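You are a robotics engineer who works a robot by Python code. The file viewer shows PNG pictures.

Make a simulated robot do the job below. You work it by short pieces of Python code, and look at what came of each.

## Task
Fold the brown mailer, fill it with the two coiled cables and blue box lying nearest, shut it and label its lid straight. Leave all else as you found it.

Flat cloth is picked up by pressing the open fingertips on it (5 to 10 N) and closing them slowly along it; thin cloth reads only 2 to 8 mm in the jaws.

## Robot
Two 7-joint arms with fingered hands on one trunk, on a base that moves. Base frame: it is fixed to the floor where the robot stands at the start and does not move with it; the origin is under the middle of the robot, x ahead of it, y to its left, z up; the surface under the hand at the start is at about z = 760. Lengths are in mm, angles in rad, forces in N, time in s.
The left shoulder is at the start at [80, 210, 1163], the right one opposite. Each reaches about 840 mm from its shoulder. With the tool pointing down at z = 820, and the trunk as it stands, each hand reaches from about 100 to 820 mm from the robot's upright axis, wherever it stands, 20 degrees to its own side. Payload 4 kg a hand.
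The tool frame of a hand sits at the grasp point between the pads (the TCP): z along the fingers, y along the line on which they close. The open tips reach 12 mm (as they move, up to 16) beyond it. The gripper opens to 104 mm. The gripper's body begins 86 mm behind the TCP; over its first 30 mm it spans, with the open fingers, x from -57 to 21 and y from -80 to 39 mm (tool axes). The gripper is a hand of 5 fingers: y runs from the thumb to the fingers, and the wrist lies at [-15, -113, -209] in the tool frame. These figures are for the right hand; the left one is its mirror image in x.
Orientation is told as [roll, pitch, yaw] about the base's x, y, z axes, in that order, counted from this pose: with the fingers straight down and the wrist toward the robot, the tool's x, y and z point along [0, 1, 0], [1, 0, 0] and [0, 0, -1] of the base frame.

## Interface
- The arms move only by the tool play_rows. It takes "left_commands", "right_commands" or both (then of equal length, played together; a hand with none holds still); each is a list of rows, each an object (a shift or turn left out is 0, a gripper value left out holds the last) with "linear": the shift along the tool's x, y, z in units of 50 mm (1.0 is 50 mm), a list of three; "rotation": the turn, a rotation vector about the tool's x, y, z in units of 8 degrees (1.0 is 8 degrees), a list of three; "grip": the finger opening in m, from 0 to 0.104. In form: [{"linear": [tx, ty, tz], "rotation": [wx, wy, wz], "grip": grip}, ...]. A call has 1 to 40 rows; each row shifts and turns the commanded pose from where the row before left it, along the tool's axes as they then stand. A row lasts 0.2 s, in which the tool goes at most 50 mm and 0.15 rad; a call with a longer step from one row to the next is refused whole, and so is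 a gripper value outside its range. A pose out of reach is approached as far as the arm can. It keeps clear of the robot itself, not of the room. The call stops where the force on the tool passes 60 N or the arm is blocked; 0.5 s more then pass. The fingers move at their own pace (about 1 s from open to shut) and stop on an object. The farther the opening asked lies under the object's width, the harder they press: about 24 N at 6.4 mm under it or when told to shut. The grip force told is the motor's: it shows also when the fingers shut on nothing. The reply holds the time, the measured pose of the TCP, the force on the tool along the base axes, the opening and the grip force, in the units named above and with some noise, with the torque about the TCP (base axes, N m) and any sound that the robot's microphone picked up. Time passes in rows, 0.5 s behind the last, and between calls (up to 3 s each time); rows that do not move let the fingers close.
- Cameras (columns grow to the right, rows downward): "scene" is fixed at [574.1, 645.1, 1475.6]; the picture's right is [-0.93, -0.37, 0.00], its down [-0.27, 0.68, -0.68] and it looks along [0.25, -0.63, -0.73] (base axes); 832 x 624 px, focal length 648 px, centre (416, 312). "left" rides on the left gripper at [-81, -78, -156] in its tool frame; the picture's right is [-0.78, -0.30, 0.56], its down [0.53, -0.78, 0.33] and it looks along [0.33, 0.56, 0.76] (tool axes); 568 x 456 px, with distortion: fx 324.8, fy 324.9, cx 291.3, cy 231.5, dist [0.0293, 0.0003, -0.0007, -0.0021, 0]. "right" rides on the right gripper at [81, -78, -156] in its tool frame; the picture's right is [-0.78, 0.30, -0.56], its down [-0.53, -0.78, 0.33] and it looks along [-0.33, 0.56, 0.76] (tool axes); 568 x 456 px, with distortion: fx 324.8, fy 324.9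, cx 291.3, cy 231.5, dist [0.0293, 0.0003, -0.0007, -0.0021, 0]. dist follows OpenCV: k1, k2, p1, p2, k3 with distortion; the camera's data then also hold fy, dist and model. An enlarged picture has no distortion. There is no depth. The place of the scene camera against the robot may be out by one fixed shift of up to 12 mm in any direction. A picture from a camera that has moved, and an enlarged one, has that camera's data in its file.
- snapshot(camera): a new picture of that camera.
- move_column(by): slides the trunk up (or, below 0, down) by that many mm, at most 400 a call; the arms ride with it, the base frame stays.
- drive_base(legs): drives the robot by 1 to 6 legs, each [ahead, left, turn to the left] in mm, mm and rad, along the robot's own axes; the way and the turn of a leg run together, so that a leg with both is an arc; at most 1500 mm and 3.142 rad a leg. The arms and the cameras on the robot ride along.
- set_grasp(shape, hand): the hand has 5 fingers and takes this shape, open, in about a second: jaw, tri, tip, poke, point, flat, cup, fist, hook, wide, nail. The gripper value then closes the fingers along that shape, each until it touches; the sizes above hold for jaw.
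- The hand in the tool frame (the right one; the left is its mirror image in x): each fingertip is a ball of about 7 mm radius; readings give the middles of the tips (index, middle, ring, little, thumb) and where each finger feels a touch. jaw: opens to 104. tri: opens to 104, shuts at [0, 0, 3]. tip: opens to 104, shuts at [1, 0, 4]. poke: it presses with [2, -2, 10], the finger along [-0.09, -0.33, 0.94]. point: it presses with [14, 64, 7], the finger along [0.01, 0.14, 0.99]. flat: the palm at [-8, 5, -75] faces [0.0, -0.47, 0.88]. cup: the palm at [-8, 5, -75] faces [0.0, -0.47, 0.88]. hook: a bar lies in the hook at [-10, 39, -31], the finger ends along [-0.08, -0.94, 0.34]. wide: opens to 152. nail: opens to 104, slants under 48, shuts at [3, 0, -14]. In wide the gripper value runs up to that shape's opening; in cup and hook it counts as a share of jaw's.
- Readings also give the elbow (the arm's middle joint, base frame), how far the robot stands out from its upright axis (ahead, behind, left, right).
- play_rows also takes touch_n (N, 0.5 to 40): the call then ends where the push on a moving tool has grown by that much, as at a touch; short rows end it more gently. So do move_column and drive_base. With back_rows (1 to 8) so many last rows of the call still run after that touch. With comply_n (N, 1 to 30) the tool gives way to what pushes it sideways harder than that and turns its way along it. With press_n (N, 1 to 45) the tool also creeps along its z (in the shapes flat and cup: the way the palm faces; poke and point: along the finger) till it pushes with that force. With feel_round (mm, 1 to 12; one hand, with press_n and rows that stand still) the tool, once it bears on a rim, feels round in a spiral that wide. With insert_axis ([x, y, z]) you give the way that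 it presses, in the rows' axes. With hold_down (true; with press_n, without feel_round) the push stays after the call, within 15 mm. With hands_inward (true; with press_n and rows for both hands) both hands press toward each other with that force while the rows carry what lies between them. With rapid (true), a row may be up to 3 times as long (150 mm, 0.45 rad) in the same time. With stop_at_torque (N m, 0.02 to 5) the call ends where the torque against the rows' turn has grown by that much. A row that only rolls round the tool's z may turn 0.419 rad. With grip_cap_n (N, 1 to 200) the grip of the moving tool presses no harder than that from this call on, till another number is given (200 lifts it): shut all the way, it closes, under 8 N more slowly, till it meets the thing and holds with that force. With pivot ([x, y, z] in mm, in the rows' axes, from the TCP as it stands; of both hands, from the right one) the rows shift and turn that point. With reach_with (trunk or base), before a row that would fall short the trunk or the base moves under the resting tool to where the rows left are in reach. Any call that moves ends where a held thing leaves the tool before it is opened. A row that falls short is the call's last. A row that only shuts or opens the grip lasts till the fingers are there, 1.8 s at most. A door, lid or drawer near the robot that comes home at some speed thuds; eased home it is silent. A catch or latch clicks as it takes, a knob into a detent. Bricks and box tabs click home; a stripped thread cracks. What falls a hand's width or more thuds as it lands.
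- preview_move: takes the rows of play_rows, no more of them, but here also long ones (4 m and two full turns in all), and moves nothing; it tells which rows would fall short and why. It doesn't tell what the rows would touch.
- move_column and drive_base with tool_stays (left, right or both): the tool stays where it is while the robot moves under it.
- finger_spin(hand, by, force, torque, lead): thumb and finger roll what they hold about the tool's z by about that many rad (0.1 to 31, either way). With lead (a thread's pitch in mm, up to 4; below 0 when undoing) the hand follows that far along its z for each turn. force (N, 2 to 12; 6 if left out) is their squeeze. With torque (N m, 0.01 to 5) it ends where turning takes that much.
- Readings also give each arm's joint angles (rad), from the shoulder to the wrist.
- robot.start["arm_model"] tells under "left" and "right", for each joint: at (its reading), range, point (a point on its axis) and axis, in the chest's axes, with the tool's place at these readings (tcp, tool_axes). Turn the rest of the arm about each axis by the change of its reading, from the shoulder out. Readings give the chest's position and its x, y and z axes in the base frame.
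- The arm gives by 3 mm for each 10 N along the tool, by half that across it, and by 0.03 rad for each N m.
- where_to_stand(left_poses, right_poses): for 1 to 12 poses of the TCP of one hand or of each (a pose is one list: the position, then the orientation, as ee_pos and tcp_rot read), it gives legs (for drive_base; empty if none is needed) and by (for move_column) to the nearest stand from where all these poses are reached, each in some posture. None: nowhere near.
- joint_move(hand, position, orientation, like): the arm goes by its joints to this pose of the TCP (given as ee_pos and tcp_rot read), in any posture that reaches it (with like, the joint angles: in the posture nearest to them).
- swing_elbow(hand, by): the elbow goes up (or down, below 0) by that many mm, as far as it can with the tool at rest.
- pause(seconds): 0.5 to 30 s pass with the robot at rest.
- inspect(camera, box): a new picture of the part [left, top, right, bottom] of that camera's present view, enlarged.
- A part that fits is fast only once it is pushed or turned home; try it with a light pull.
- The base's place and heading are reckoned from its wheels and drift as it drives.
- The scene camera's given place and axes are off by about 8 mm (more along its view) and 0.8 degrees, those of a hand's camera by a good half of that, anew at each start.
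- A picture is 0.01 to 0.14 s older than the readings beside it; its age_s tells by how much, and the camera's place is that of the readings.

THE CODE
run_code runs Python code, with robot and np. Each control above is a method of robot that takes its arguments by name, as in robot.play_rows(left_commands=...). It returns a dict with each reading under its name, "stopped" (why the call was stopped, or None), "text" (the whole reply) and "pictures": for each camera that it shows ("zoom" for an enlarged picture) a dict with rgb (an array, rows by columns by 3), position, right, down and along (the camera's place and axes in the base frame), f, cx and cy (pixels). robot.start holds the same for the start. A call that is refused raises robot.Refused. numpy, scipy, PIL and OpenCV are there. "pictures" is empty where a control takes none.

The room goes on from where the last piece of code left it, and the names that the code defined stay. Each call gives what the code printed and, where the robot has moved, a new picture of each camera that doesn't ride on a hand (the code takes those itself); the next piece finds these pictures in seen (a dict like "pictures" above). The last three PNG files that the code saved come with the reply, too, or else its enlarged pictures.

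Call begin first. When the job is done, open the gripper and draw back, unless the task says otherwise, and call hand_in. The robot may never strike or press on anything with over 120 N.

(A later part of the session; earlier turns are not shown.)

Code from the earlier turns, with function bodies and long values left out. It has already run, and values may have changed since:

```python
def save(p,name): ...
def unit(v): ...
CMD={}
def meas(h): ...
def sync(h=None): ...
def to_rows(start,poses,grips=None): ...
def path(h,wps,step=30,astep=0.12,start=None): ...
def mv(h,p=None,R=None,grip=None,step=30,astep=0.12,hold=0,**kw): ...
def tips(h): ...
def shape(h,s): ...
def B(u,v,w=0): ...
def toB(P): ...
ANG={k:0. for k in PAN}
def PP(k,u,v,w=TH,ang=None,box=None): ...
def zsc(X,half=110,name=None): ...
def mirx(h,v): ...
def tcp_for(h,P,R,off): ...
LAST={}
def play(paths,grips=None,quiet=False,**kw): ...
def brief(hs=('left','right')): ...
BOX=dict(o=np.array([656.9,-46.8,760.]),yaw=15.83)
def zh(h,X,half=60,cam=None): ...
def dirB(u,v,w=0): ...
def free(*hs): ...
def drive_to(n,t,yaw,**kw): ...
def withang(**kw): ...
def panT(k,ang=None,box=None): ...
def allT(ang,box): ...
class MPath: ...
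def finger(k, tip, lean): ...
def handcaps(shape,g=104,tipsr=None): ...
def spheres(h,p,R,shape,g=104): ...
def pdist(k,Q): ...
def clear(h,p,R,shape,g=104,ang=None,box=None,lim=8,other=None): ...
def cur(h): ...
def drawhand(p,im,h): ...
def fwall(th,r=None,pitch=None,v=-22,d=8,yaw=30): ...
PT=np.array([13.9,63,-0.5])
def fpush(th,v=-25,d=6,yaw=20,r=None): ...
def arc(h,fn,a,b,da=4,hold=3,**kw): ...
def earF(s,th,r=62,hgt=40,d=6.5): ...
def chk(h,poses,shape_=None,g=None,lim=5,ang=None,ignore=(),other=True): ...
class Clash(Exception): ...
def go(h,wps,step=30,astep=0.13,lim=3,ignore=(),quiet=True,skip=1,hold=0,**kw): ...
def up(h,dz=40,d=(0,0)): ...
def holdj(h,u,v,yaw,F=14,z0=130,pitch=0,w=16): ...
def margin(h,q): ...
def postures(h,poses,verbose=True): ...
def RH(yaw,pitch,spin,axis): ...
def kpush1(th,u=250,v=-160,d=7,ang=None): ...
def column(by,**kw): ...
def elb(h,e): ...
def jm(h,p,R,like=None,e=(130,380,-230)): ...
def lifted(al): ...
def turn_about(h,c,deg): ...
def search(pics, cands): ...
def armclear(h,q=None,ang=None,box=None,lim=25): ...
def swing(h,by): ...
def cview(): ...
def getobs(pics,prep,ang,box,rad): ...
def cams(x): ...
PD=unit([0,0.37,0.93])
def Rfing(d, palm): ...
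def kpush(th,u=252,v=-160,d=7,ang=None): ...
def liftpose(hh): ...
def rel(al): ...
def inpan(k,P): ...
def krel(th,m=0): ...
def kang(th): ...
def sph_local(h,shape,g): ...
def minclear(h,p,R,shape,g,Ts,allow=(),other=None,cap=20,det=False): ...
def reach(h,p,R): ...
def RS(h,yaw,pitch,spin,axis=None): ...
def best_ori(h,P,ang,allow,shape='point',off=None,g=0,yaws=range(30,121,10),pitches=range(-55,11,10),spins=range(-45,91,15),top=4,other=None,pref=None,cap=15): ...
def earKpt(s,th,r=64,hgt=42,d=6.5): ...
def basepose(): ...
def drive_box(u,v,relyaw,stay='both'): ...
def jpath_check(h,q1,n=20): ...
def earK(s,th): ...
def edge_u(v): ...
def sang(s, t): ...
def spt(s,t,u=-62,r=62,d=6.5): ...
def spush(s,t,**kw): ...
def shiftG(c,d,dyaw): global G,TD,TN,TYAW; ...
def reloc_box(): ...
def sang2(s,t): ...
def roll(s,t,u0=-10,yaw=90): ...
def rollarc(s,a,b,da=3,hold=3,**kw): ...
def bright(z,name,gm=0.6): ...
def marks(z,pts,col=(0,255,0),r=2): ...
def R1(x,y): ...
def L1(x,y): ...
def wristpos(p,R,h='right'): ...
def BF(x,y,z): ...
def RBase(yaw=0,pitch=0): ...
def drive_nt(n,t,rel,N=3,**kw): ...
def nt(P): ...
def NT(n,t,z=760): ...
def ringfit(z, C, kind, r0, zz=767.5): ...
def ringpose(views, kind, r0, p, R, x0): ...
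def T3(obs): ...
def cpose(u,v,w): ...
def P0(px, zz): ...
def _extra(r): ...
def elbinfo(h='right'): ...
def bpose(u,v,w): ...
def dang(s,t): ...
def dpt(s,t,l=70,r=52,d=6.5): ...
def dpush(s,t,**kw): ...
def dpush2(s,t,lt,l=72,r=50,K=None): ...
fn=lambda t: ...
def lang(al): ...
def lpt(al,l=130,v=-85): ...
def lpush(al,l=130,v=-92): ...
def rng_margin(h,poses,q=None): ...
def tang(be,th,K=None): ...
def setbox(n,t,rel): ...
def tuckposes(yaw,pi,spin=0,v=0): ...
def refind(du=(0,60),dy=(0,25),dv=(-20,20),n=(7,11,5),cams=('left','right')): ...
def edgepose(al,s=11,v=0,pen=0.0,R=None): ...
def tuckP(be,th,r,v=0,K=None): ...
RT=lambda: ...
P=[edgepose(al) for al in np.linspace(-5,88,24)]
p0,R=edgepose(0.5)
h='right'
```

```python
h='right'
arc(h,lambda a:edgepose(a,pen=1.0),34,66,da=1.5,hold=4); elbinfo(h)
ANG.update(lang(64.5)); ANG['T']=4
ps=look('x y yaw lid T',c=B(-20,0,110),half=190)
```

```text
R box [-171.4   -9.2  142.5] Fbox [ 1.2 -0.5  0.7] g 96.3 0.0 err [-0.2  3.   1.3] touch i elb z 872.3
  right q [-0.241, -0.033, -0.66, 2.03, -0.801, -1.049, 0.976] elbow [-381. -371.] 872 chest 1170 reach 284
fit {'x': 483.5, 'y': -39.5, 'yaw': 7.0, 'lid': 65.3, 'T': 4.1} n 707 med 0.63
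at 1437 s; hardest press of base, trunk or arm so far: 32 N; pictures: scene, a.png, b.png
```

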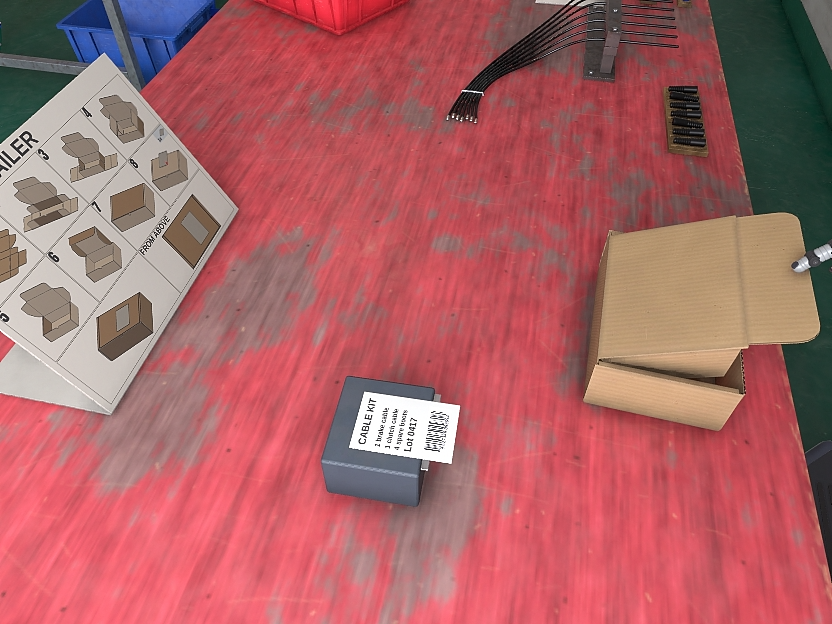

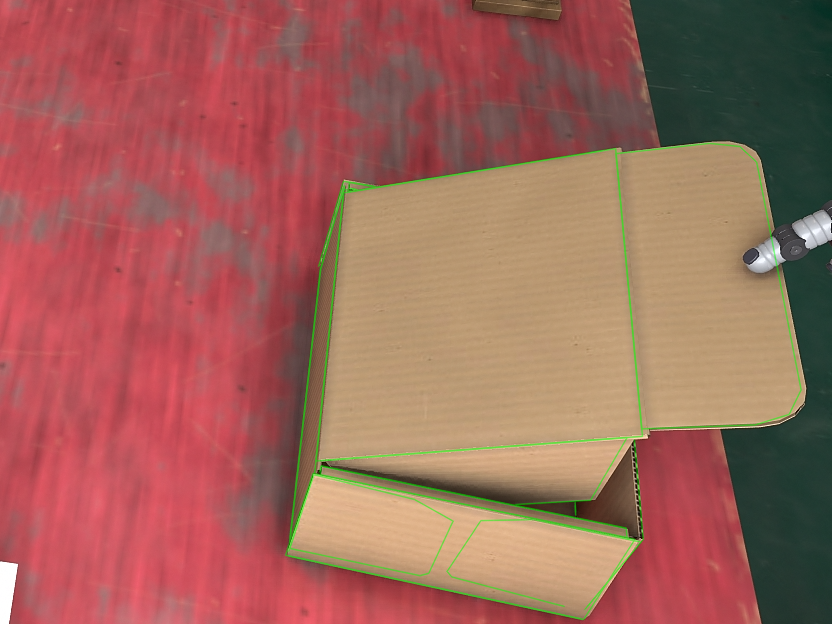

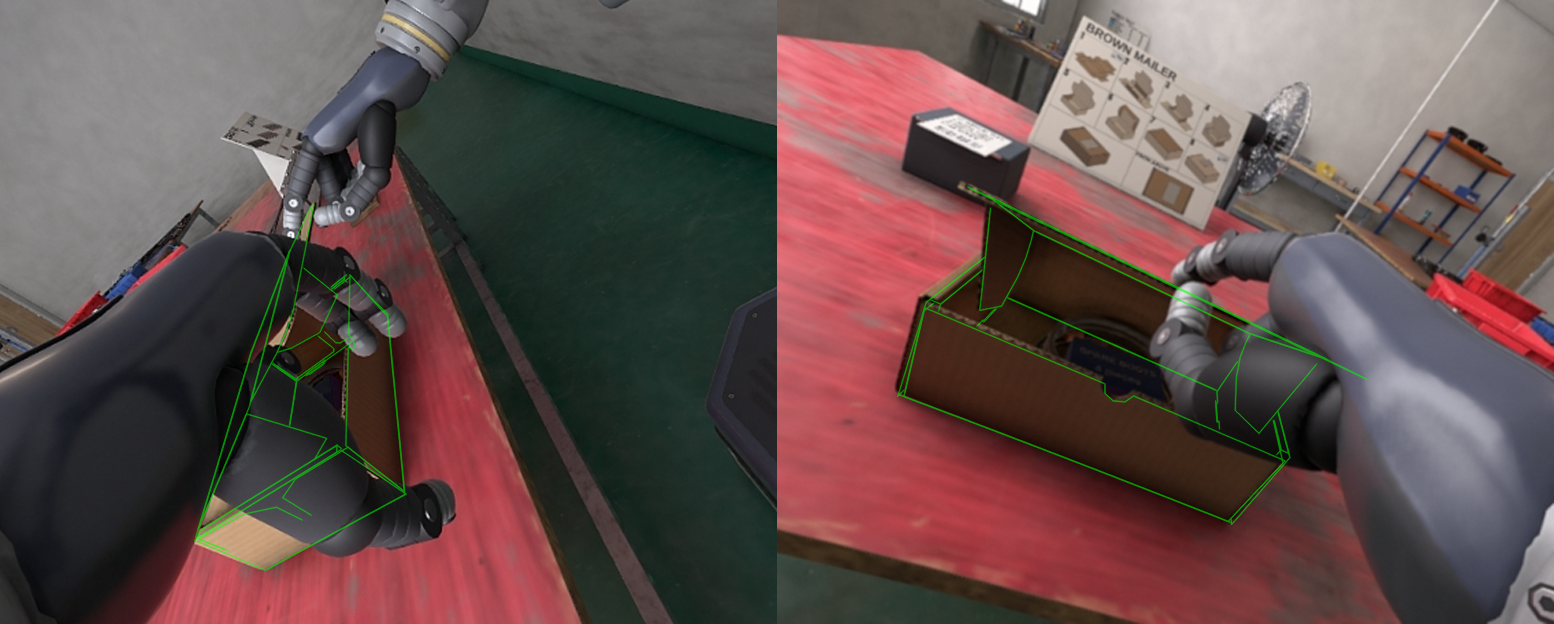

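```python
shape('left','point'); sync('left')
Pb=PP('K',83.5+58,0,-7.0)
print(toB(Pb))
res=best_ori('left',Pb,tang(32,60),[('iD','K'),('iM','K')],yaws=range(0,121,15),pitches=range(-40,31,10),spins=range(-45,46,15),top=25,cap=12)
for r_ in res:
    R=RS('left',*r_[1:4]); p=tcp_for('left',Pb,R,PT)
    print(r_,round(reach('left',p,R)),clear('left',p,R,'point',0,tang(32,60),lim=9))
```

```text
[92.61  0.   59.52]
(-2.6, 45, 30, 45, 'iM-lid') 582 {'iM-K': -3, 'iM-lid': -3, 'iD-K': -2, 'iD-lid': -1, 'tD-lid': 0, 'mP-lid': 4, 'mM-lid': 4, 'mD-lid': 5, 'tD-K': 7, 'tP-lid': 9}
(-3.2, 60, 30, 45, 'iM-lid') 580 {'iM-K': -4, 'iM-lid': -3, 'iD-K': -2, 'tD-lid': -1, 'iD-lid': -1, 'mP-lid': 7, 'mM-lid': 7, 'tD-K': 8, 'tP-lid': 8, 'mD-lid': 8}
(-3.6, 75, 30, 45, 'iM-lid') 583 {'iM-K': -4, 'iM-lid': -4, 'iD-K': -3, 'iD-lid': -2, 'tD-lid': -1, 'tD-K': 8, 'tP-lid': 8}
(-4.0, 90, 20, 45, 'iM-lid') 584 {'iM-K': -4, 'iM-lid': -4, 'iD-K': -3, 'iD-lid': -2, 'tD-lid': -2, 'tD-K': 7, 'tP-lid': 7}
(-4.2, 75, 20, 30, 'iM-lid') 582 {'iM-K': -4, 'iM-lid': -4, 'iD-K': -3, 'iD-lid': -2, 'tD-lid': -2, 'tP-lid': 6, 'tD-K': 7}
(-4.3, 90, 10, 45, 'iM-lid') 583 {'iM-K': -4, 'iM-lid': -4, 'tD-lid': -4, 'iD-K': -3, 'iD-lid': -1, 'mM-lid': 2, 'tP-lid': 3, 'mD-lid': 3, 'mP-K': 5, 'tD-K': 5, 'mM-K': 5, 'mP-lid': 5, 'iP-lid': 8}
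(-4.4, 60, 20, 15, 'iM-lid') 580 {'iM-K': -5, 'iM-lid': -4, 'iD-K': -3, 'iD-lid': -2, 'tD-lid': -2, 'tP-lid': 6, 'tD-K': 7}
(-4.5, 45, 20, 0, 'iM-lid') 579 {'iM-K': -5, 'iM-lid': -5, 'iD-K': -3, 'tD-lid': -2, 'iD-lid': -2, 'tP-lid': 6, 'tD-K': 7, 'iP-lid': 9}
(-4.6, 30, 20, -15, 'iM-lid') 578 {'iM-K': -5, 'iM-lid': -5, 'iD-K': -3, 'tD-lid': -2, 'iD-lid': -2, 'tP-lid': 6, 'tD-K': 7, 'iP-lid': 9}
(-4.7, 0, 20, -45, 'iM-lid') 577 {'iM-K': -5, 'iM-lid': -5, 'iD-K': -3, 'tD-lid': -2, 'iD-lid': -2, 'tP-lid': 6, 'tD-K': 7, 'iP-lid': 9}
(-4.7, 15, 20, -30, 'iM-lid') 577 {'iM-K': -5, 'iM-lid': -5, 'iD-K': -3, 'tD-lid': -2, 'iD-lid': -2, 'tP-lid': 5, 'tD-K': 7, 'iP-lid': 9}
(-4.7, 75, 20, 45, 'iM-lid') 565 {'iM-K': -5, 'iM-lid': -5, 'iD-K': -3, 'tD-lid': -3, 'iD-lid': -2, 'mM-lid': 3, 'tP-lid': 4, 'mP-lid': 5, 'mD-lid': 5, 'mP-K': 6, 'mM-K': 7, 'tD-K': 8, 'iP-lid': 9}
(-4.8, 60, 20, 30, 'iM-lid') 563 {'iM-K': -5, 'iM-lid': -5, 'iD-K': -4, 'tD-lid': -3, 'iD-lid': -2, 'mM-lid': 3, 'tP-lid': 4, 'mD-lid': 4, 'mP-lid': 5, 'mP-K': 6, 'mM-K': 7, 'tD-K': 8, 'iP-lid': 9}
(-5.0, 30, 20, 0, 'iM-lid') 561 {'iM-K': -5, 'iM-lid': -5, 'iD-K': -4, 'tD-lid': -3, 'iD-lid': -3, 'mM-lid': 3, 'tP-lid': 4, 'mD-lid': 4, 'mP-lid': 5, 'mP-K': 6, 'mM-K': 7, 'tD-K': 8, 'iP-lid': 8}
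(-5.0, 45, 20, 15, 'iM-lid') 562 {'iM-K': -5, 'iM-lid': -5, 'iD-K': -4, 'tD-lid': -3, 'iD-lid': -2, 'mM-lid': 3, 'tP-lid': 4, 'mD-lid': 4, 'mP-lid': 5, 'mP-K': 6, 'mM-K': 7, 'tD-K': 8, 'iP-lid': 9}
(-5.1, 0, 20, -30, 'iM-lid') 560 {'iM-K': -5, 'iM-lid': -5, 'iD-K': -4, 'tD-lid': -3, 'iD-lid': -3, 'tP-lid': 3, 'mM-lid': 3, 'mP-lid': 5, 'mD-lid': 5, 'mP-K': 7, 'tD-K': 8, 'mM-K': 8, 'iP-lid': 8}
(-5.1, 15, 20, -15, 'iM-lid') 560 {'iM-K': -5, 'iM-lid': -5, 'iD-K': -4, 'tD-lid': -3, 'iD-lid': -3, 'tP-lid': 3, 'mM-lid': 3, 'mD-lid': 4, 'mP-lid': 5, 'mP-K': 6, 'mM-K': 7, 'tD-K': 8, 'iP-lid': 8}
(-5.1, 60, 20, 45, 'iM-lid') 551 {'iM-K': -5, 'iM-lid': -5, 'iD-K': -4, 'tD-lid': -3, 'iD-lid': -3, 'mM-lid': -2, 'mD-lid': -1, 'mP-lid': 1, 'tP-lid': 3, 'mP-K': 6, 'rM-lid': 6, 'mM-K': 7, 'tD-K': 8, 'rD-lid': 8, 'iP-lid': 9}
(-5.2, 45, 20, 30, 'iM-lid') 550 {'iM-K': -5, 'iM-lid': -5, 'iD-K': -4, 'tD-lid': -3, 'iD-lid': -3, 'mM-lid': -2, 'mD-lid': -1, 'mP-lid': 1, 'tP-lid': 3, 'mP-K': 6, 'rM-lid': 6, 'mM-K': 7, 'tD-K': 8, 'iP-lid': 8, 'rD-lid': 8}
(-5.3, 30, 20, 15, 'iM-lid') 549 {'iM-K': -6, 'iM-lid': -5, 'iD-K': -4, 'tD-lid': -4, 'iD-lid': -3, 'mM-lid': -2, 'mD-lid': -1, 'mP-lid': 1, 'tP-lid': 3, 'mP-K': 6, 'rM-lid': 6, 'mM-K': 7, 'tD-K': 8, 'iP-lid': 8, 'rD-lid': 8}
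(-5.4, 0, 20, -15, 'iM-lid') 549 {'iM-K': -6, 'iM-lid': -5, 'iD-K': -4, 'tD-lid': -4, 'iD-lid': -3, 'mM-lid': -2, 'mD-lid': -1, 'mP-lid': 1, 'tP-lid': 2, 'mP-K': 6, 'mM-K': 7, 'rM-lid': 7, 'tD-K': 8, 'iP-lid': 8, 'rD-lid': 8}
(-5.4, 15, 20, 0, 'iM-lid') 549 {'iM-K': -6, 'iM-lid': -5, 'iD-K': -4, 'tD-lid': -4, 'iD-lid': -3, 'mM-lid': -2, 'mD-lid': -1, 'mP-lid': 1, 'tP-lid': 2, 'mP-K': 6, 'rM-lid': 6, 'mM-K': 7, 'tD-K': 8, 'iP-lid': 8, 'rD-lid': 8}
(-5.5, 75, 10, 30, 'iM-lid') 571 {'iM-K': -5, 'iM-lid': -5, 'tD-lid': -5, 'iD-K': -4, 'iD-lid': -2, 'mM-lid': 0, 'tP-lid': 1, 'mD-lid': 2, 'mP-K': 4, 'mM-K': 4, 'mP-lid': 4, 'tD-K': 5, 'iP-lid': 7, 'iP-K': 8}
(-5.9, 75, 10, 45, 'iM-lid') 552 {'iM-K': -6, 'iM-lid': -6, 'tD-lid': -6, 'mM-lid': -6, 'iD-K': -4, 'mD-lid': -4, 'iD-lid': -2, 'mP-K': 0, 'mP-lid': 0, 'tP-lid': 0, 'mM-K': 1, 'rM-lid': 3, 'rD-lid': 5, 'tD-K': 7, 'iP-lid': 7, 'rP-K': 8, 'rM-K': 8, 'rP-lid': 8, 'iP-K': 9}
(-6.0, 60, 10, 0, 'iM-lid') 581 {'iM-K': -6, 'iM-lid': -6, 'tD-lid': -5, 'iD-K': -4, 'iD-lid': -2, 'tP-lid': 1, 'tD-K': 4, 'iP-lid': 6, 'mM-lid': 7, 'iP-K': 8, 'mM-K': 8, 'mD-lid': 8, 'mP-K': 9, 'mP-lid': 9}
at 1439 s; hardest press of base, trunk or arm so far: 32 N; pictures: scene
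```

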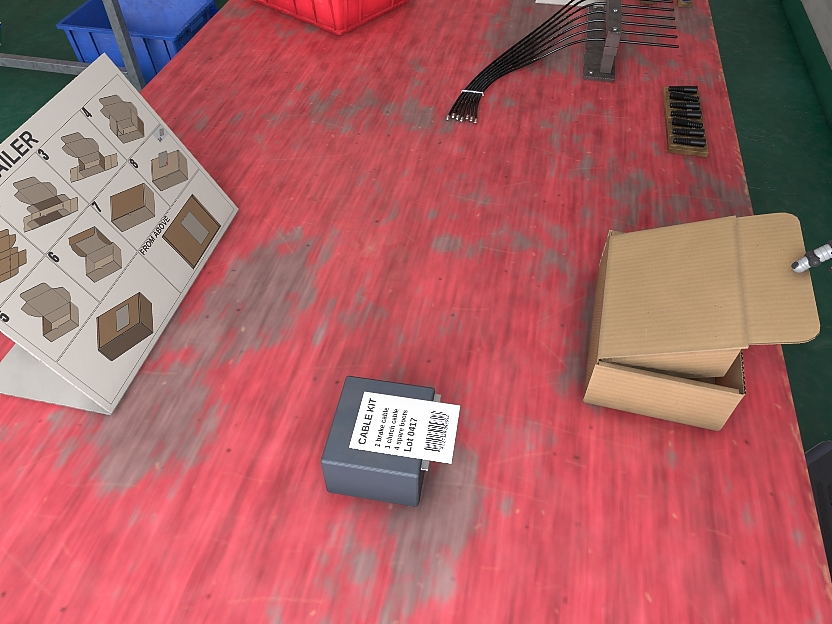

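```python
Ts=allT(tang(30,60),BOX); Tk={k:Ts[k] for k in ('K','lid')}
def parts_d(h,p,R,shp,Tk,g=0):
    N,P,r=sph_local(h,shp,g); P=P@R.T+p
    d=np.min([pdist(k,(P-T[:3,3])@T[:3,:3])-r for k,T in Tk.items()],0); return N,d,P
out=[]
for yaw in range(0,106,15):
  for pi in range(0,41,10):
    for sp in range(-30,46,15):
      R=RS('left',yaw,pi,sp)
      for w in (64,70):
        for u in np.arange(92.5,112,1.5):
            p=tcp_for('left',B(u,10,w),R,PT); N,d,P=parts_d('left',p,R,'point',Tk); idx=np.isin(N,['iD','iM'])
            if d[idx].min()>=-0.5: break
        rc=reach('left',p,R)
        if rc<592: out.append((round(d[~idx].min(),1),N[~idx][d[~idx].argmin()],yaw,pi,sp,w,u,round(rc),(dirB(1,0,0)@(R@mirx('left',unit(PD)))).round(2)))
for w in (64,70):
    print(w); [print('  ',o) for o in sorted([o for o in out if o[5]==w],key=lambda a:-a[0])[:8]]
```

```text
64
   (np.float64(8.1), np.str_('tD'), 0, 30, 0, 64, np.float64(95.5), 586, np.float64(-0.14))
   (np.float64(8.1), np.str_('mP'), 15, 30, 30, 64, np.float64(95.5), 588, np.float64(-0.14))
   (np.float64(7.9), np.str_('tD'), 0, 30, -15, 64, np.float64(95.5), 592, np.float64(-0.14))
   (np.float64(7.8), np.str_('tD'), 15, 30, 15, 64, np.float64(95.5), 587, np.float64(-0.14))
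   (np.float64(7.7), np.str_('mP'), 0, 30, 15, 64, np.float64(95.5), 587, np.float64(-0.14))
   (np.float64(7.6), np.str_('tD'), 30, 30, 45, 64, np.float64(95.5), 587, np.float64(-0.13))
   (np.float64(7.2), np.str_('tD'), 30, 30, 15, 64, np.float64(95.5), 590, np.float64(-0.13))
   (np.float64(7.1), np.str_('tD'), 30, 30, 30, 64, np.float64(95.5), 585, np.float64(-0.13))
70
   (np.float64(12.6), np.str_('tD'), 0, 30, 0, 70, np.float64(94.0), 583, np.float64(-0.14))
   (np.float64(12.5), np.str_('mP'), 15, 30, 30, 70, np.float64(94.0), 586, np.float64(-0.14))
   (np.float64(12.3), np.str_('tD'), 0, 30, -15, 70, np.float64(94.0), 590, np.float64(-0.14))
   (np.float64(12.2), np.str_('mP'), 0, 30, 15, 70, np.float64(94.0), 585, np.float64(-0.14))
   (np.float64(12.2), np.str_('tD'), 15, 30, 15, 70, np.float64(94.0), 584, np.float64(-0.14))
   (np.float64(12.1), np.str_('tD'), 15, 30, 0, 70, np.float64(94.0), 590, np.float64(-0.14))
   (np.float64(12.0), np.str_('tD'), 30, 30, 45, 70, np.float64(94.0), 585, np.float64(-0.13))
   (np.float64(11.6), np.str_('tD'), 30, 30, 15, 70, np.float64(94.0), 588, np.float64(-0.13))
at 1439 s; hardest press of base, trunk or arm so far: 32 N; pictures: none, as the robot has not moved
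```

```python
p,R=CMD['left']; go('left',[(p+dirB(90,50,60),R)],hold=1)
Pr0=CMD['right']
r=drive_box(-585,-40,-15,stay='both')
print(toB(tips('right')[0]), (meas('right')[0]-Pr0[0]).round(1)); elbinfo('left'); elbinfo('right')
reloc_box()
ps=look('x y yaw lid T',c=B(-20,0,110),half=190)
print(toB(tips('right')[0]))
```

```text
base to table edge -407 rel table yaw -18
L box [-109.1  260.6  223.3] Fbox [ 0.1  0.2 -0.1] g 0.0 0.0 err [ 1.3 -2.6 -0.2] touch - elb z 1088.6
R box [-171.8  -11.   141.4] Fbox [ 0.8 -0.9  1.5] g 96.3 0.1 err [-0.4  1.   0.2] touch i elb z 874.0
None [-583.  -43.] -15.2 [450.0, 270.0, 654.0, 291.0]
[-119.88    1.27  176.58] [-0.4  1.   0.2]
  left q [1.552, 1.3, -1.311, 1.208, 2.271, -1.766, -1.536] elbow [-190.  317.] 1089 chest 1172 reach 473
  right q [-0.361, 0.115, -0.757, 1.913, -0.695, -1.042, 0.983] elbow [-374. -374.] 874 chest 1172 reach 315
scene shift [ 3.53 -2.27  0.12] box [486.75 -41.79   7.14]
fit {'x': 487.0, 'y': -42.0, 'yaw': 7.2, 'lid': 66.1, 'T': 4.4} n 904 med 0.61
[-123.06    4.53  176.58]
at 1444 s; hardest press of base, trunk or arm so far: 32 N; pictures: scene, a.png, b.png
```

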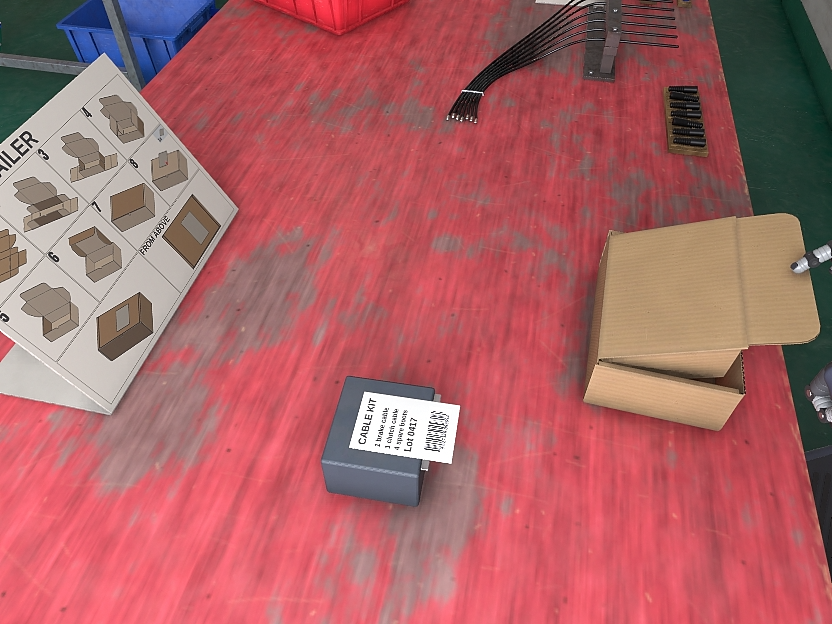

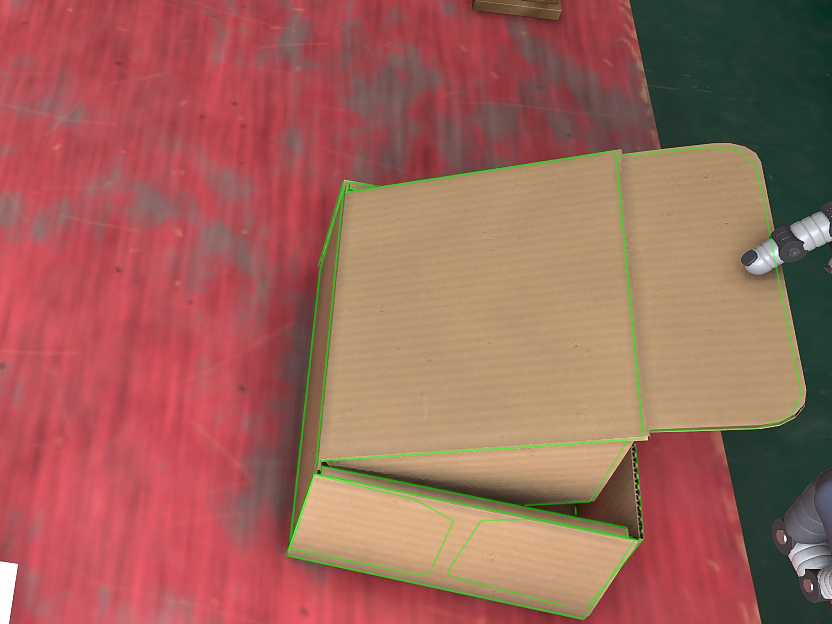

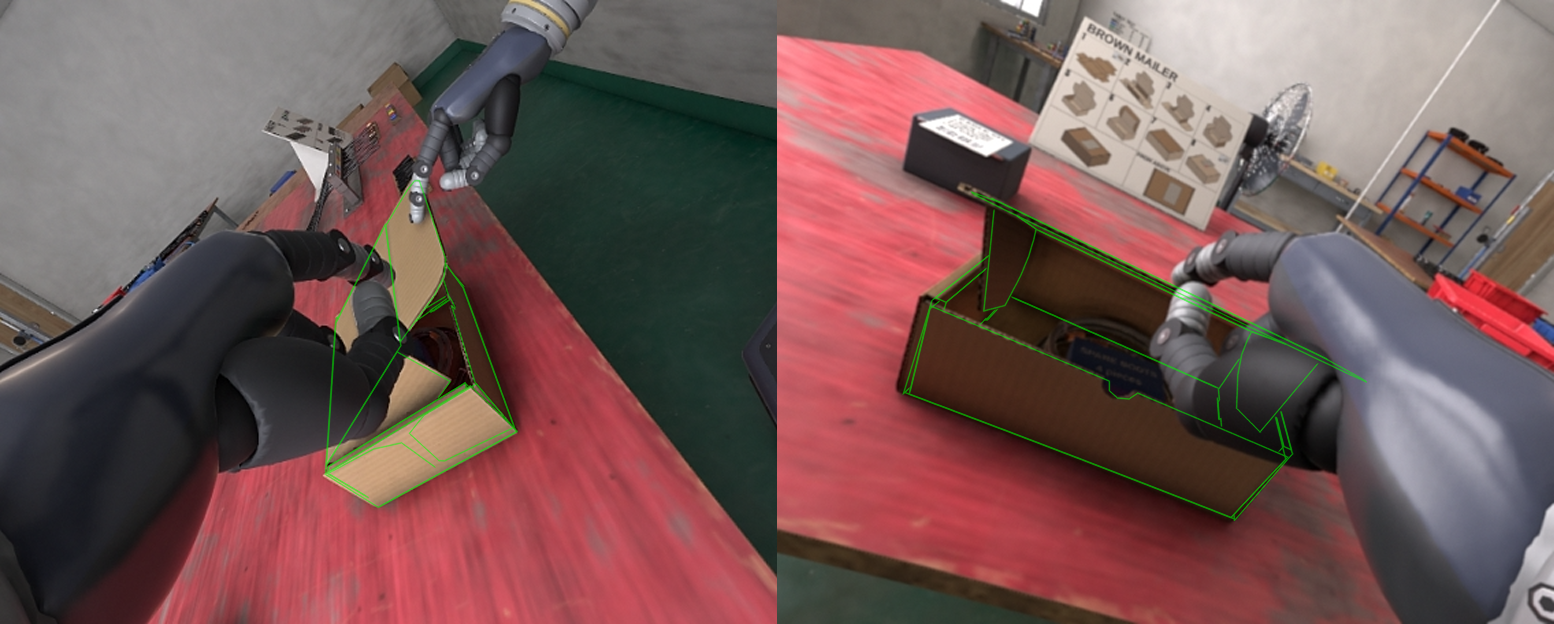

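```python
out=[]
for yaw in range(30,121,15):
  for pi in range(-10,41,10):
    for sp in range(-15,46,15):
      R=RS('left',yaw,pi,sp)
      for w in (66,):
        for u in np.arange(92.5,112,1.5):
            p=tcp_for('left',B(u,10,w),R,PT); N,d,P=parts_d('left',p,R,'point',{k:allT(tang(30,60),BOX)[k] for k in ('K','lid')}); idx=np.isin(N,['iD','iM'])
            if d[idx].min()>=-0.5: break
        rc=reach('left',p,R)
        if rc<580 and d[~idx].min()>3:
            out.append((round(d[~idx].min(),1),str(N[~idx][d[~idx].argmin()]),yaw,pi,sp,w,float(u),round(rc),float((dirB(1,0,0)@(R@mirx('left',unit(PD)))).round(2)),rng_margin('left',path('left',[(p+[0,0,60],R),(p,R)],60,0.3))))
for o in sorted(out,key=lambda a:-a[0])[:25]: print(o)
```

```text
(np.float64(13.0), 'tD', 30, 40, 0, 66, 94.0, 579, -0.27, (np.float64(0.38), np.float64(0.0), 1107, array([ 0.28,  1.48, -1.78,  0.42,  1.72, -1.46, -0.12])))
(np.float64(13.0), 'tD', 105, 40, 15, 66, 95.5, 578, 0.08, (np.float64(0.39), np.float64(0.0), 1106, array([ 0.25,  1.48, -1.74,  0.43,  1.61, -1.36, -1.12])))
(np.float64(12.3), 'tD', 90, 40, 15, 66, 95.5, 576, 0.0, (np.float64(0.41), np.float64(0.0), 1109, array([ 0.26,  1.48, -1.74,  0.45,  1.6 , -1.38, -0.85])))
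(np.float64(12.2), 'tD', 30, 40, 15, 66, 94.0, 568, -0.27, (np.float64(0.36), np.float64(0.0), 1102, array([ 0.3 ,  1.51, -1.83,  0.54,  1.69, -1.45,  0.24])))
(np.float64(12.1), 'tD', 75, 30, 0, 66, 95.5, 578, -0.04, (np.float64(0.39), np.float64(0.0), 1105, array([ 0.34,  1.46, -1.68,  0.43,  1.72, -1.35, -0.97])))
(np.float64(11.9), 'tD', 75, 40, 15, 66, 95.5, 575, -0.08, (np.float64(0.43), np.float64(0.0), 1107, array([ 0.27,  1.49, -1.76,  0.47,  1.61, -1.4 , -0.58])))
(np.float64(11.7), 'tD', 120, 30, 30, 66, 95.5, 572, 0.07, (np.float64(0.38), np.float64(0.0), 1102, array([ 0.37,  1.45, -1.66,  0.49,  1.7 , -1.31, -1.21])))
(np.float64(11.6), 'tD', 30, 40, 30, 66, 94.0, 563, -0.27, (np.float64(0.33), np.float64(0.0), 1098, array([ 0.28,  1.52, -1.86,  0.59,  1.65, -1.47,  0.56])))
(np.float64(11.5), 'tD', 45, 40, 15, 66, 94.0, 569, -0.22, (np.float64(0.38), np.float64(0.0), 1102, array([ 0.3 ,  1.5 , -1.8 ,  0.52,  1.65, -1.44, -0.03])))
(np.float64(11.5), 'tD', 120, 40, 30, 66, 97.0, 558, 0.16, (np.float64(0.4), np.float64(0.0), 1104, array([ 0.36,  1.49, -1.73,  0.64,  1.56, -1.28, -1.03])))
(np.float64(11.4), 'tD', 30, 40, 45, 66, 94.0, 565, -0.27, (np.float64(0.31), np.float64(0.0), 1094, array([ 0.23,  1.52, -1.88,  0.57,  1.62, -1.51,  0.85])))
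(np.float64(11.2), 'tD', 60, 40, 15, 66, 94.0, 571, -0.16, (np.float64(0.41), np.float64(0.0), 1107, array([ 0.29,  1.49, -1.78,  0.5 ,  1.63, -1.42, -0.3 ])))
(np.float64(11.2), 'tD', 90, 30, 15, 66, 95.5, 568, 0.0, (np.float64(0.43), np.float64(0.0), 1105, array([ 0.39,  1.46, -1.69,  0.54,  1.69, -1.31, -0.91])))
(np.float64(10.8), 'tD', 60, 30, 0, 66, 95.5, 563, -0.07, (np.float64(0.43), np.float64(0.0), 1104, array([ 0.42,  1.47, -1.71,  0.58,  1.7 , -1.31, -0.63])))
(np.float64(10.7), 'tD', 45, 30, -15, 66, 94.0, 569, -0.1, (np.float64(0.43), np.float64(0.0), 1104, array([ 0.4 ,  1.46, -1.7 ,  0.53,  1.73, -1.34, -0.67])))
(np.float64(10.7), 'tD', 105, 40, 30, 66, 97.0, 556, 0.08, (np.float64(0.44), np.float64(0.0), 1106, array([ 0.36,  1.49, -1.75,  0.65,  1.54, -1.3 , -0.74])))
(np.float64(10.3), 'tD', 45, 40, 30, 66, 94.0, 559, -0.22, (np.float64(0.35), np.float64(0.0), 1100, array([ 0.31,  1.52, -1.83,  0.63,  1.6 , -1.44,  0.32])))
(np.float64(10.3), 'tD', 90, 40, 30, 66, 97.0, 555, -0.0, (np.float64(0.42), np.float64(0.0), 1106, array([ 0.35,  1.5 , -1.77,  0.66,  1.54, -1.33, -0.47])))
(np.float64(10.1), 'tD', 105, 30, 30, 66, 95.5, 558, 0.04, (np.float64(0.43), np.float64(0.0), 1104, array([ 0.44,  1.46, -1.69,  0.63,  1.67, -1.27, -0.87])))
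(np.float64(9.9), 'tD', 45, 30, 0, 66, 95.5, 549, -0.1, (np.float64(0.41), np.float64(0.0), 1100, array([ 0.47,  1.48, -1.73,  0.71,  1.66, -1.28, -0.29])))
(np.float64(9.9), 'tD', 75, 30, 15, 66, 95.5, 555, -0.04, (np.float64(0.42), np.float64(0.0), 1104, array([ 0.45,  1.47, -1.71,  0.66,  1.66, -1.28, -0.58])))
(np.float64(9.7), 'tD', 30, 30, -15, 66, 94.0, 553, -0.13, (np.float64(0.41), np.float64(0.0), 1101, array([ 0.47,  1.47, -1.73,  0.68,  1.71, -1.29, -0.32])))
(np.float64(9.7), 'tD', 120, 30, 45, 66, 97.0, 550, 0.07, (np.float64(0.44), np.float64(0.0), 1103, array([ 0.48,  1.46, -1.68,  0.7 ,  1.64, -1.23, -0.84])))
(np.float64(9.6), 'tD', 75, 40, 30, 66, 95.5, 555, -0.08, (np.float64(0.4), np.float64(0.0), 1104, array([ 0.34,  1.51, -1.79,  0.66,  1.54, -1.37, -0.19])))
(np.float64(9.5), 'tD', 45, 40, 45, 66, 94.0, 555, -0.22, (np.float64(0.32), np.float64(0.0), 1097, array([ 0.28,  1.53, -1.87,  0.66,  1.57, -1.46,  0.64])))
at 1444 s; hardest press of base, trunk or arm so far: 32 N; pictures: none, as the robot has not moved
```

```python
ps=look(save_=False,c=B(-20,0,110),half=190)
print([p['cam'] for p in ps])
for i in range(3):
    print(ps[i]['cam'],fit([ps[i]],'x y yaw',apply=False,verbose=False,rads=(8,5,3)))
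tp=tips('right')[0]
zl=zh('left',B(-100,20,130),half=90)
zs=zsc(B(-110,0,165),half=70)
pts=[tp]+[PP('T',398,v,0) for v in (-90,-45,0,45,90)]+[PP('T',326,v,0) for v in (-112,-56,0,56,112)]+[PP('F',-161.5,v,3.2) for v in (-100,-50,50,100)]
save(marks(zl,pts),'a.png'); save(marks(zs,pts),'b.png')
```

```text
['scene', 'left', 'right']
scene [486.93 -42.02   7.21]
left [487.37 -42.31   7.15]
right [488.93 -42.36   8.41]
at 1444 s; hardest press of base, trunk or arm so far: 32 N; pictures: a.png, b.png
```

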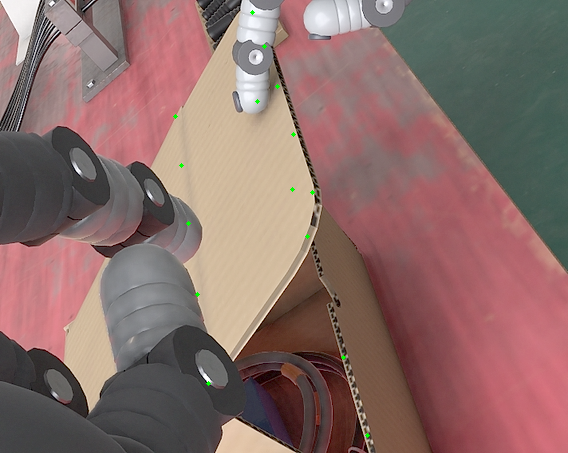

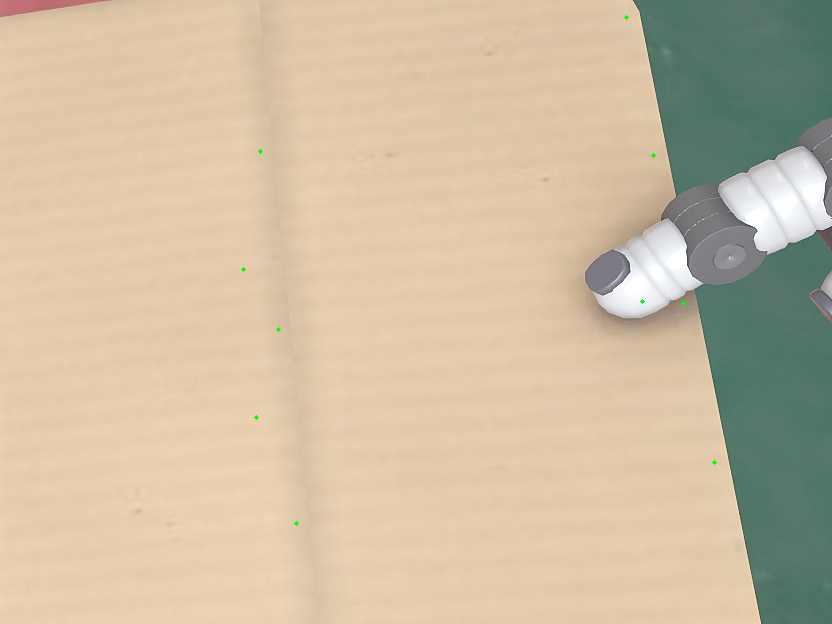

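```python
h='left'; RL=RS('left',80,28,10)
pl=tcp_for(h,B(102,8,66),RL,PT)
print(reach(h,pl,RL))
go(h,[(tcp_for(h,B(20,120,220),RS('left',85,0,5),PT),RS('left',85,0,5)),(pl+dirB(6,0,60),RL)],hold=1); elbinfo(h)
go(h,[(pl+dirB(3,0,0),RL)],step=12,hold=2); free(h); brief()
print(toB(tips('left')).round(1))
ps=look('x y yaw lid T',c=B(0,0,110),half=190)
```

```text
571.0224371980032
  left q [0.405, 1.566, -1.667, 0.539, 1.754, -1.395, -0.84] elbow [28. 86.] 1173 chest 1172 reach 570
L box [98.7 63.9 94.3] Fbox [ 0.2  0.3 -0.5] g 0.0 0.2 err [ 0.4 -1.2 -1. ] touch - elb z 1145.8
R box [-175.2   -7.8  141.5] Fbox [ 0.6 -0.4  0.1] g 0.2 0.1 err [-0.1 -0.3  0.1] touch i elb z 868.7
[[104.1   7.2  64.5]
 [114.1  47.4 148.8]
 [127.2  53.2 154.3]
 [140.6  54.7 159.5]
 [ 94.6  20.  103.6]]
fit {'x': 486.5, 'y': -41.6, 'yaw': 7.0, 'lid': 65.5, 'T': 5.8} n 576 med 0.53
at 1450 s; hardest press of base, trunk or arm so far: 32 N; pictures: scene, a.png, b.png
```

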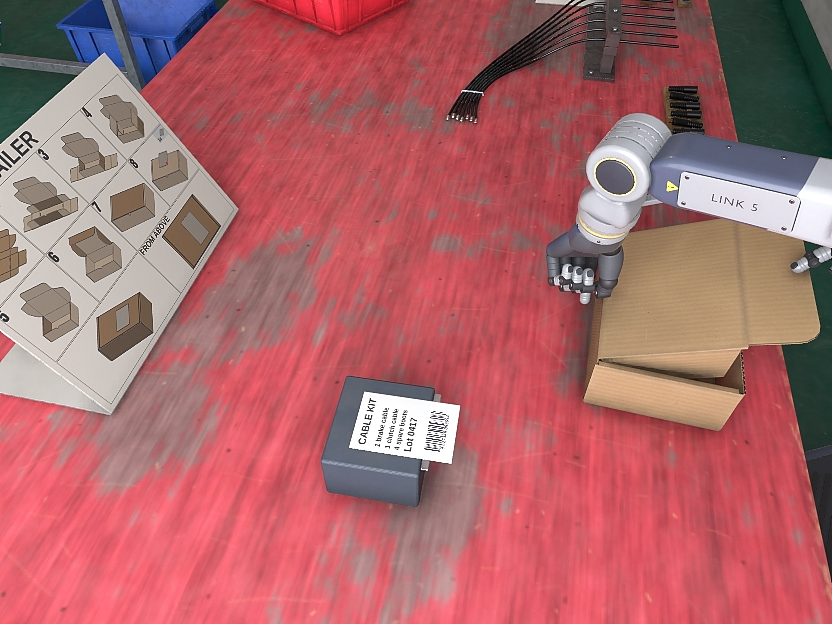

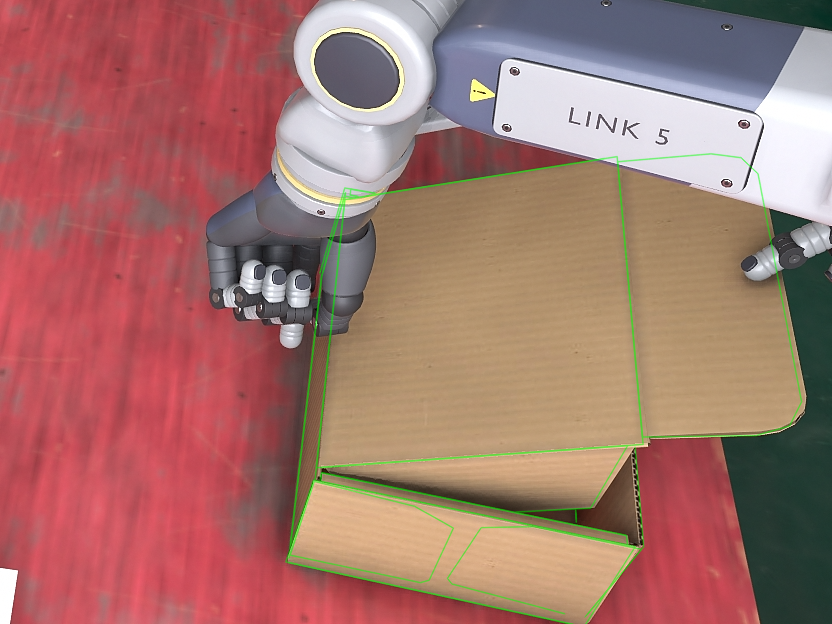

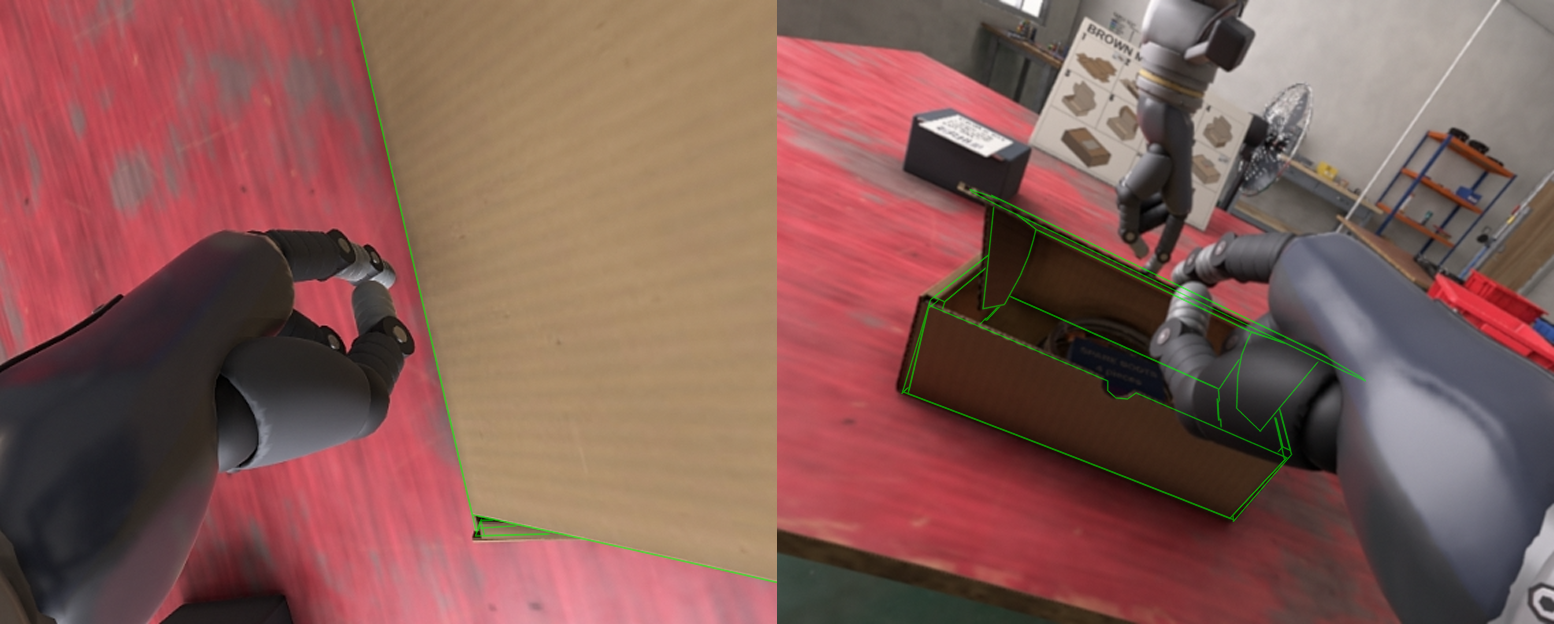

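```python
h='left'
for i in range(6):
    mv(h,CMD[h][0]+dirB(-2.0 if i<4 else -1.2,0,0),hold=2,quiet=True)
    t=LAST.get('left_touch'); print(i,toB(tips('left')[0]).round(1),t)
    if t and t[0] is not None: break
h='right'; R=CMD[h][1]
print('tip now',toB(CMD[h][0]+R@PT),'model',toB(edgepose(66)[0]+R@PT))
# brake-press manifold: lid opening for a given flap bend
from scipy.optimize import brentq
def wallgap(be,th):
    T=panT('T',tang(be,th),BOX); C=PP('F',-161.5,30,0); q=(C-T[:3,3])@T[:3,:3]; return q[2]-3.2, q[0]-326
for th in (0,10,20,30,40,50,60,70,80,85,90):
    try:
        be=brentq(lambda b:wallgap(b,th)[0],-3,[12,22][th>70]); P,a=tuckP(be,th,60-th*0.09); print(th,round(be,1),'rw',round(wallgap(be,th)[1],1),toB(P).round(1))
    except Exception as e: print(th,e)
```

```text
0 [102.8   7.1  65.6] None
1 [101.    6.3  65.2] None
2 [98.5  6.  65.7] None
3 [96.8  8.1 64.9] None
4 [95.5  8.3 64.4] None
5 [93.9  7.5 65.5] None
tip now [-122.17    2.96  177.18] model [-120.82   -0.31  174.09]
0 0.2 rw 11.4 [-139.8    0.    89.6]
10 0.9 rw 11.8 [-139.5   -0.    81.8]
20 1.6 rw 12.6 [-137.7   -0.    74.5]
30 2.4 rw 13.8 [-134.4   -0.    68.2]
40 3.4 rw 15.7 [-129.9   -0.    63.2]
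50 4.7 rw 18.6 [-124.4   -0.    60.2]
60 6.5 rw 23.1 [-118.2   -0.    60. ]
70 9.3 rw 30.5 [-111.4   -0.    64. ]
80 14.0 rw 43.5 [-104.3   -0.    74.9]
85 17.4 rw 53.4 [-100.2   -0.    84.1]
90 21.9 rw 66.2 [-95.3   0.   96.3]
at 1454 s; hardest press of base, trunk or arm so far: 32 N; pictures: scene
```

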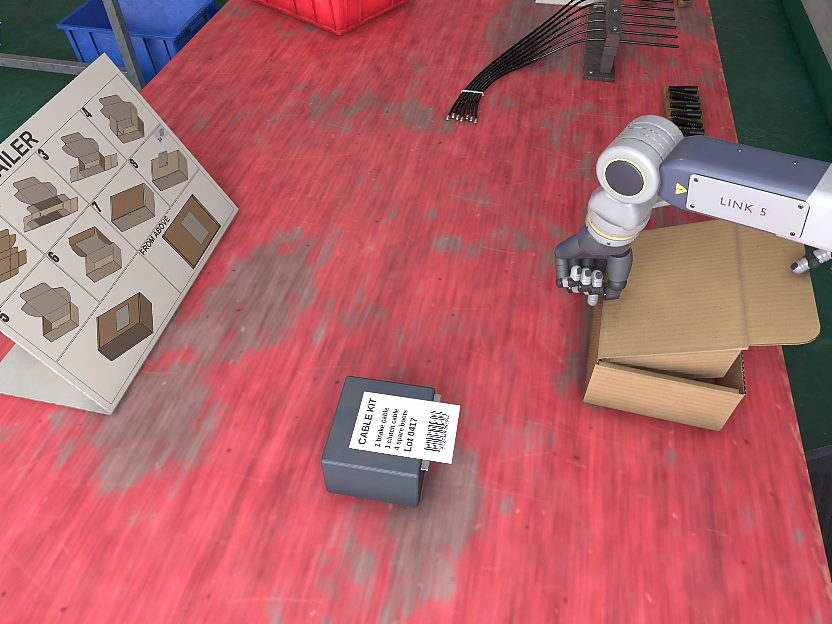

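```python
h='right'; RK=CMD[h][1].copy(); OFF=np.zeros(3)
def bp_be(th): return brentq(lambda b:wallgap(b,th)[0],-3,[12,22][th>70])
def ballpose(be,th,r,v=1): 
    return tcp_for('right',tuckP(be,th,r,v)[0]+dirB(*OFF),RK,PT),RK
def tk(pts,step=3,hold=3):
    P=path('right',[ballpose(*a) for a in pts],step=step)
    return play({'right':P+[P[-1]]*hold},quiet=True)
def st():
    brief(); print('  tips R',toB(tips('right')[0]).round(1),'L',toB(tips('left')[0]).round(1))
tk([(b,5,61.5) for b in (21,17,13,9,5,2)],step=5); st()
tk([(bp_be(t),t,61.5-t*0.09) for t in (10,20,30)],step=2); st()
ANG.update(tang(2.4,30))
ps=look('x y yaw lid T',c=B(-30,0,70),half=160)
```

```text
L box [88.2 64.3 95.3] Fbox [-0.1 -0.2  0.2] g 0.0 0.1 err [ 0.1 -0.8 -0. ] touch - elb z 1145.3
R box [-192.3  -12.1   57. ] Fbox [0.2 0.3 0.7] g 0.0 0.0 err [ 1.8 -1.1  1.6] touch i elb z 873.9
  tips R [-139.7   -0.6   92.2] L [93.8  7.5 65.5]
L box [87.8 63.9 95.6] Fbox [ 0.1 -0.1  0.2] g 0.0 0.1 err [-0.3 -1.2  0.3] touch - elb z 1145.3
R box [-187.2  -10.    35.5] Fbox [-2.8 -0.9  5.4] g 0.0 0.2 err [0.9 0.9 3.8] touch i elb z 873.0
  tips R [-134.6    2.1   71.9] L [93.5  7.2 65.9]
fit {'x': 487.9, 'y': -40.8, 'yaw': 6.6, 'lid': 85.9, 'T': 24.2} n 614 med 0.69
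at 1463 s; hardest press of base, trunk or arm so far: 32 N; pictures: scene, a.png, b.png
```

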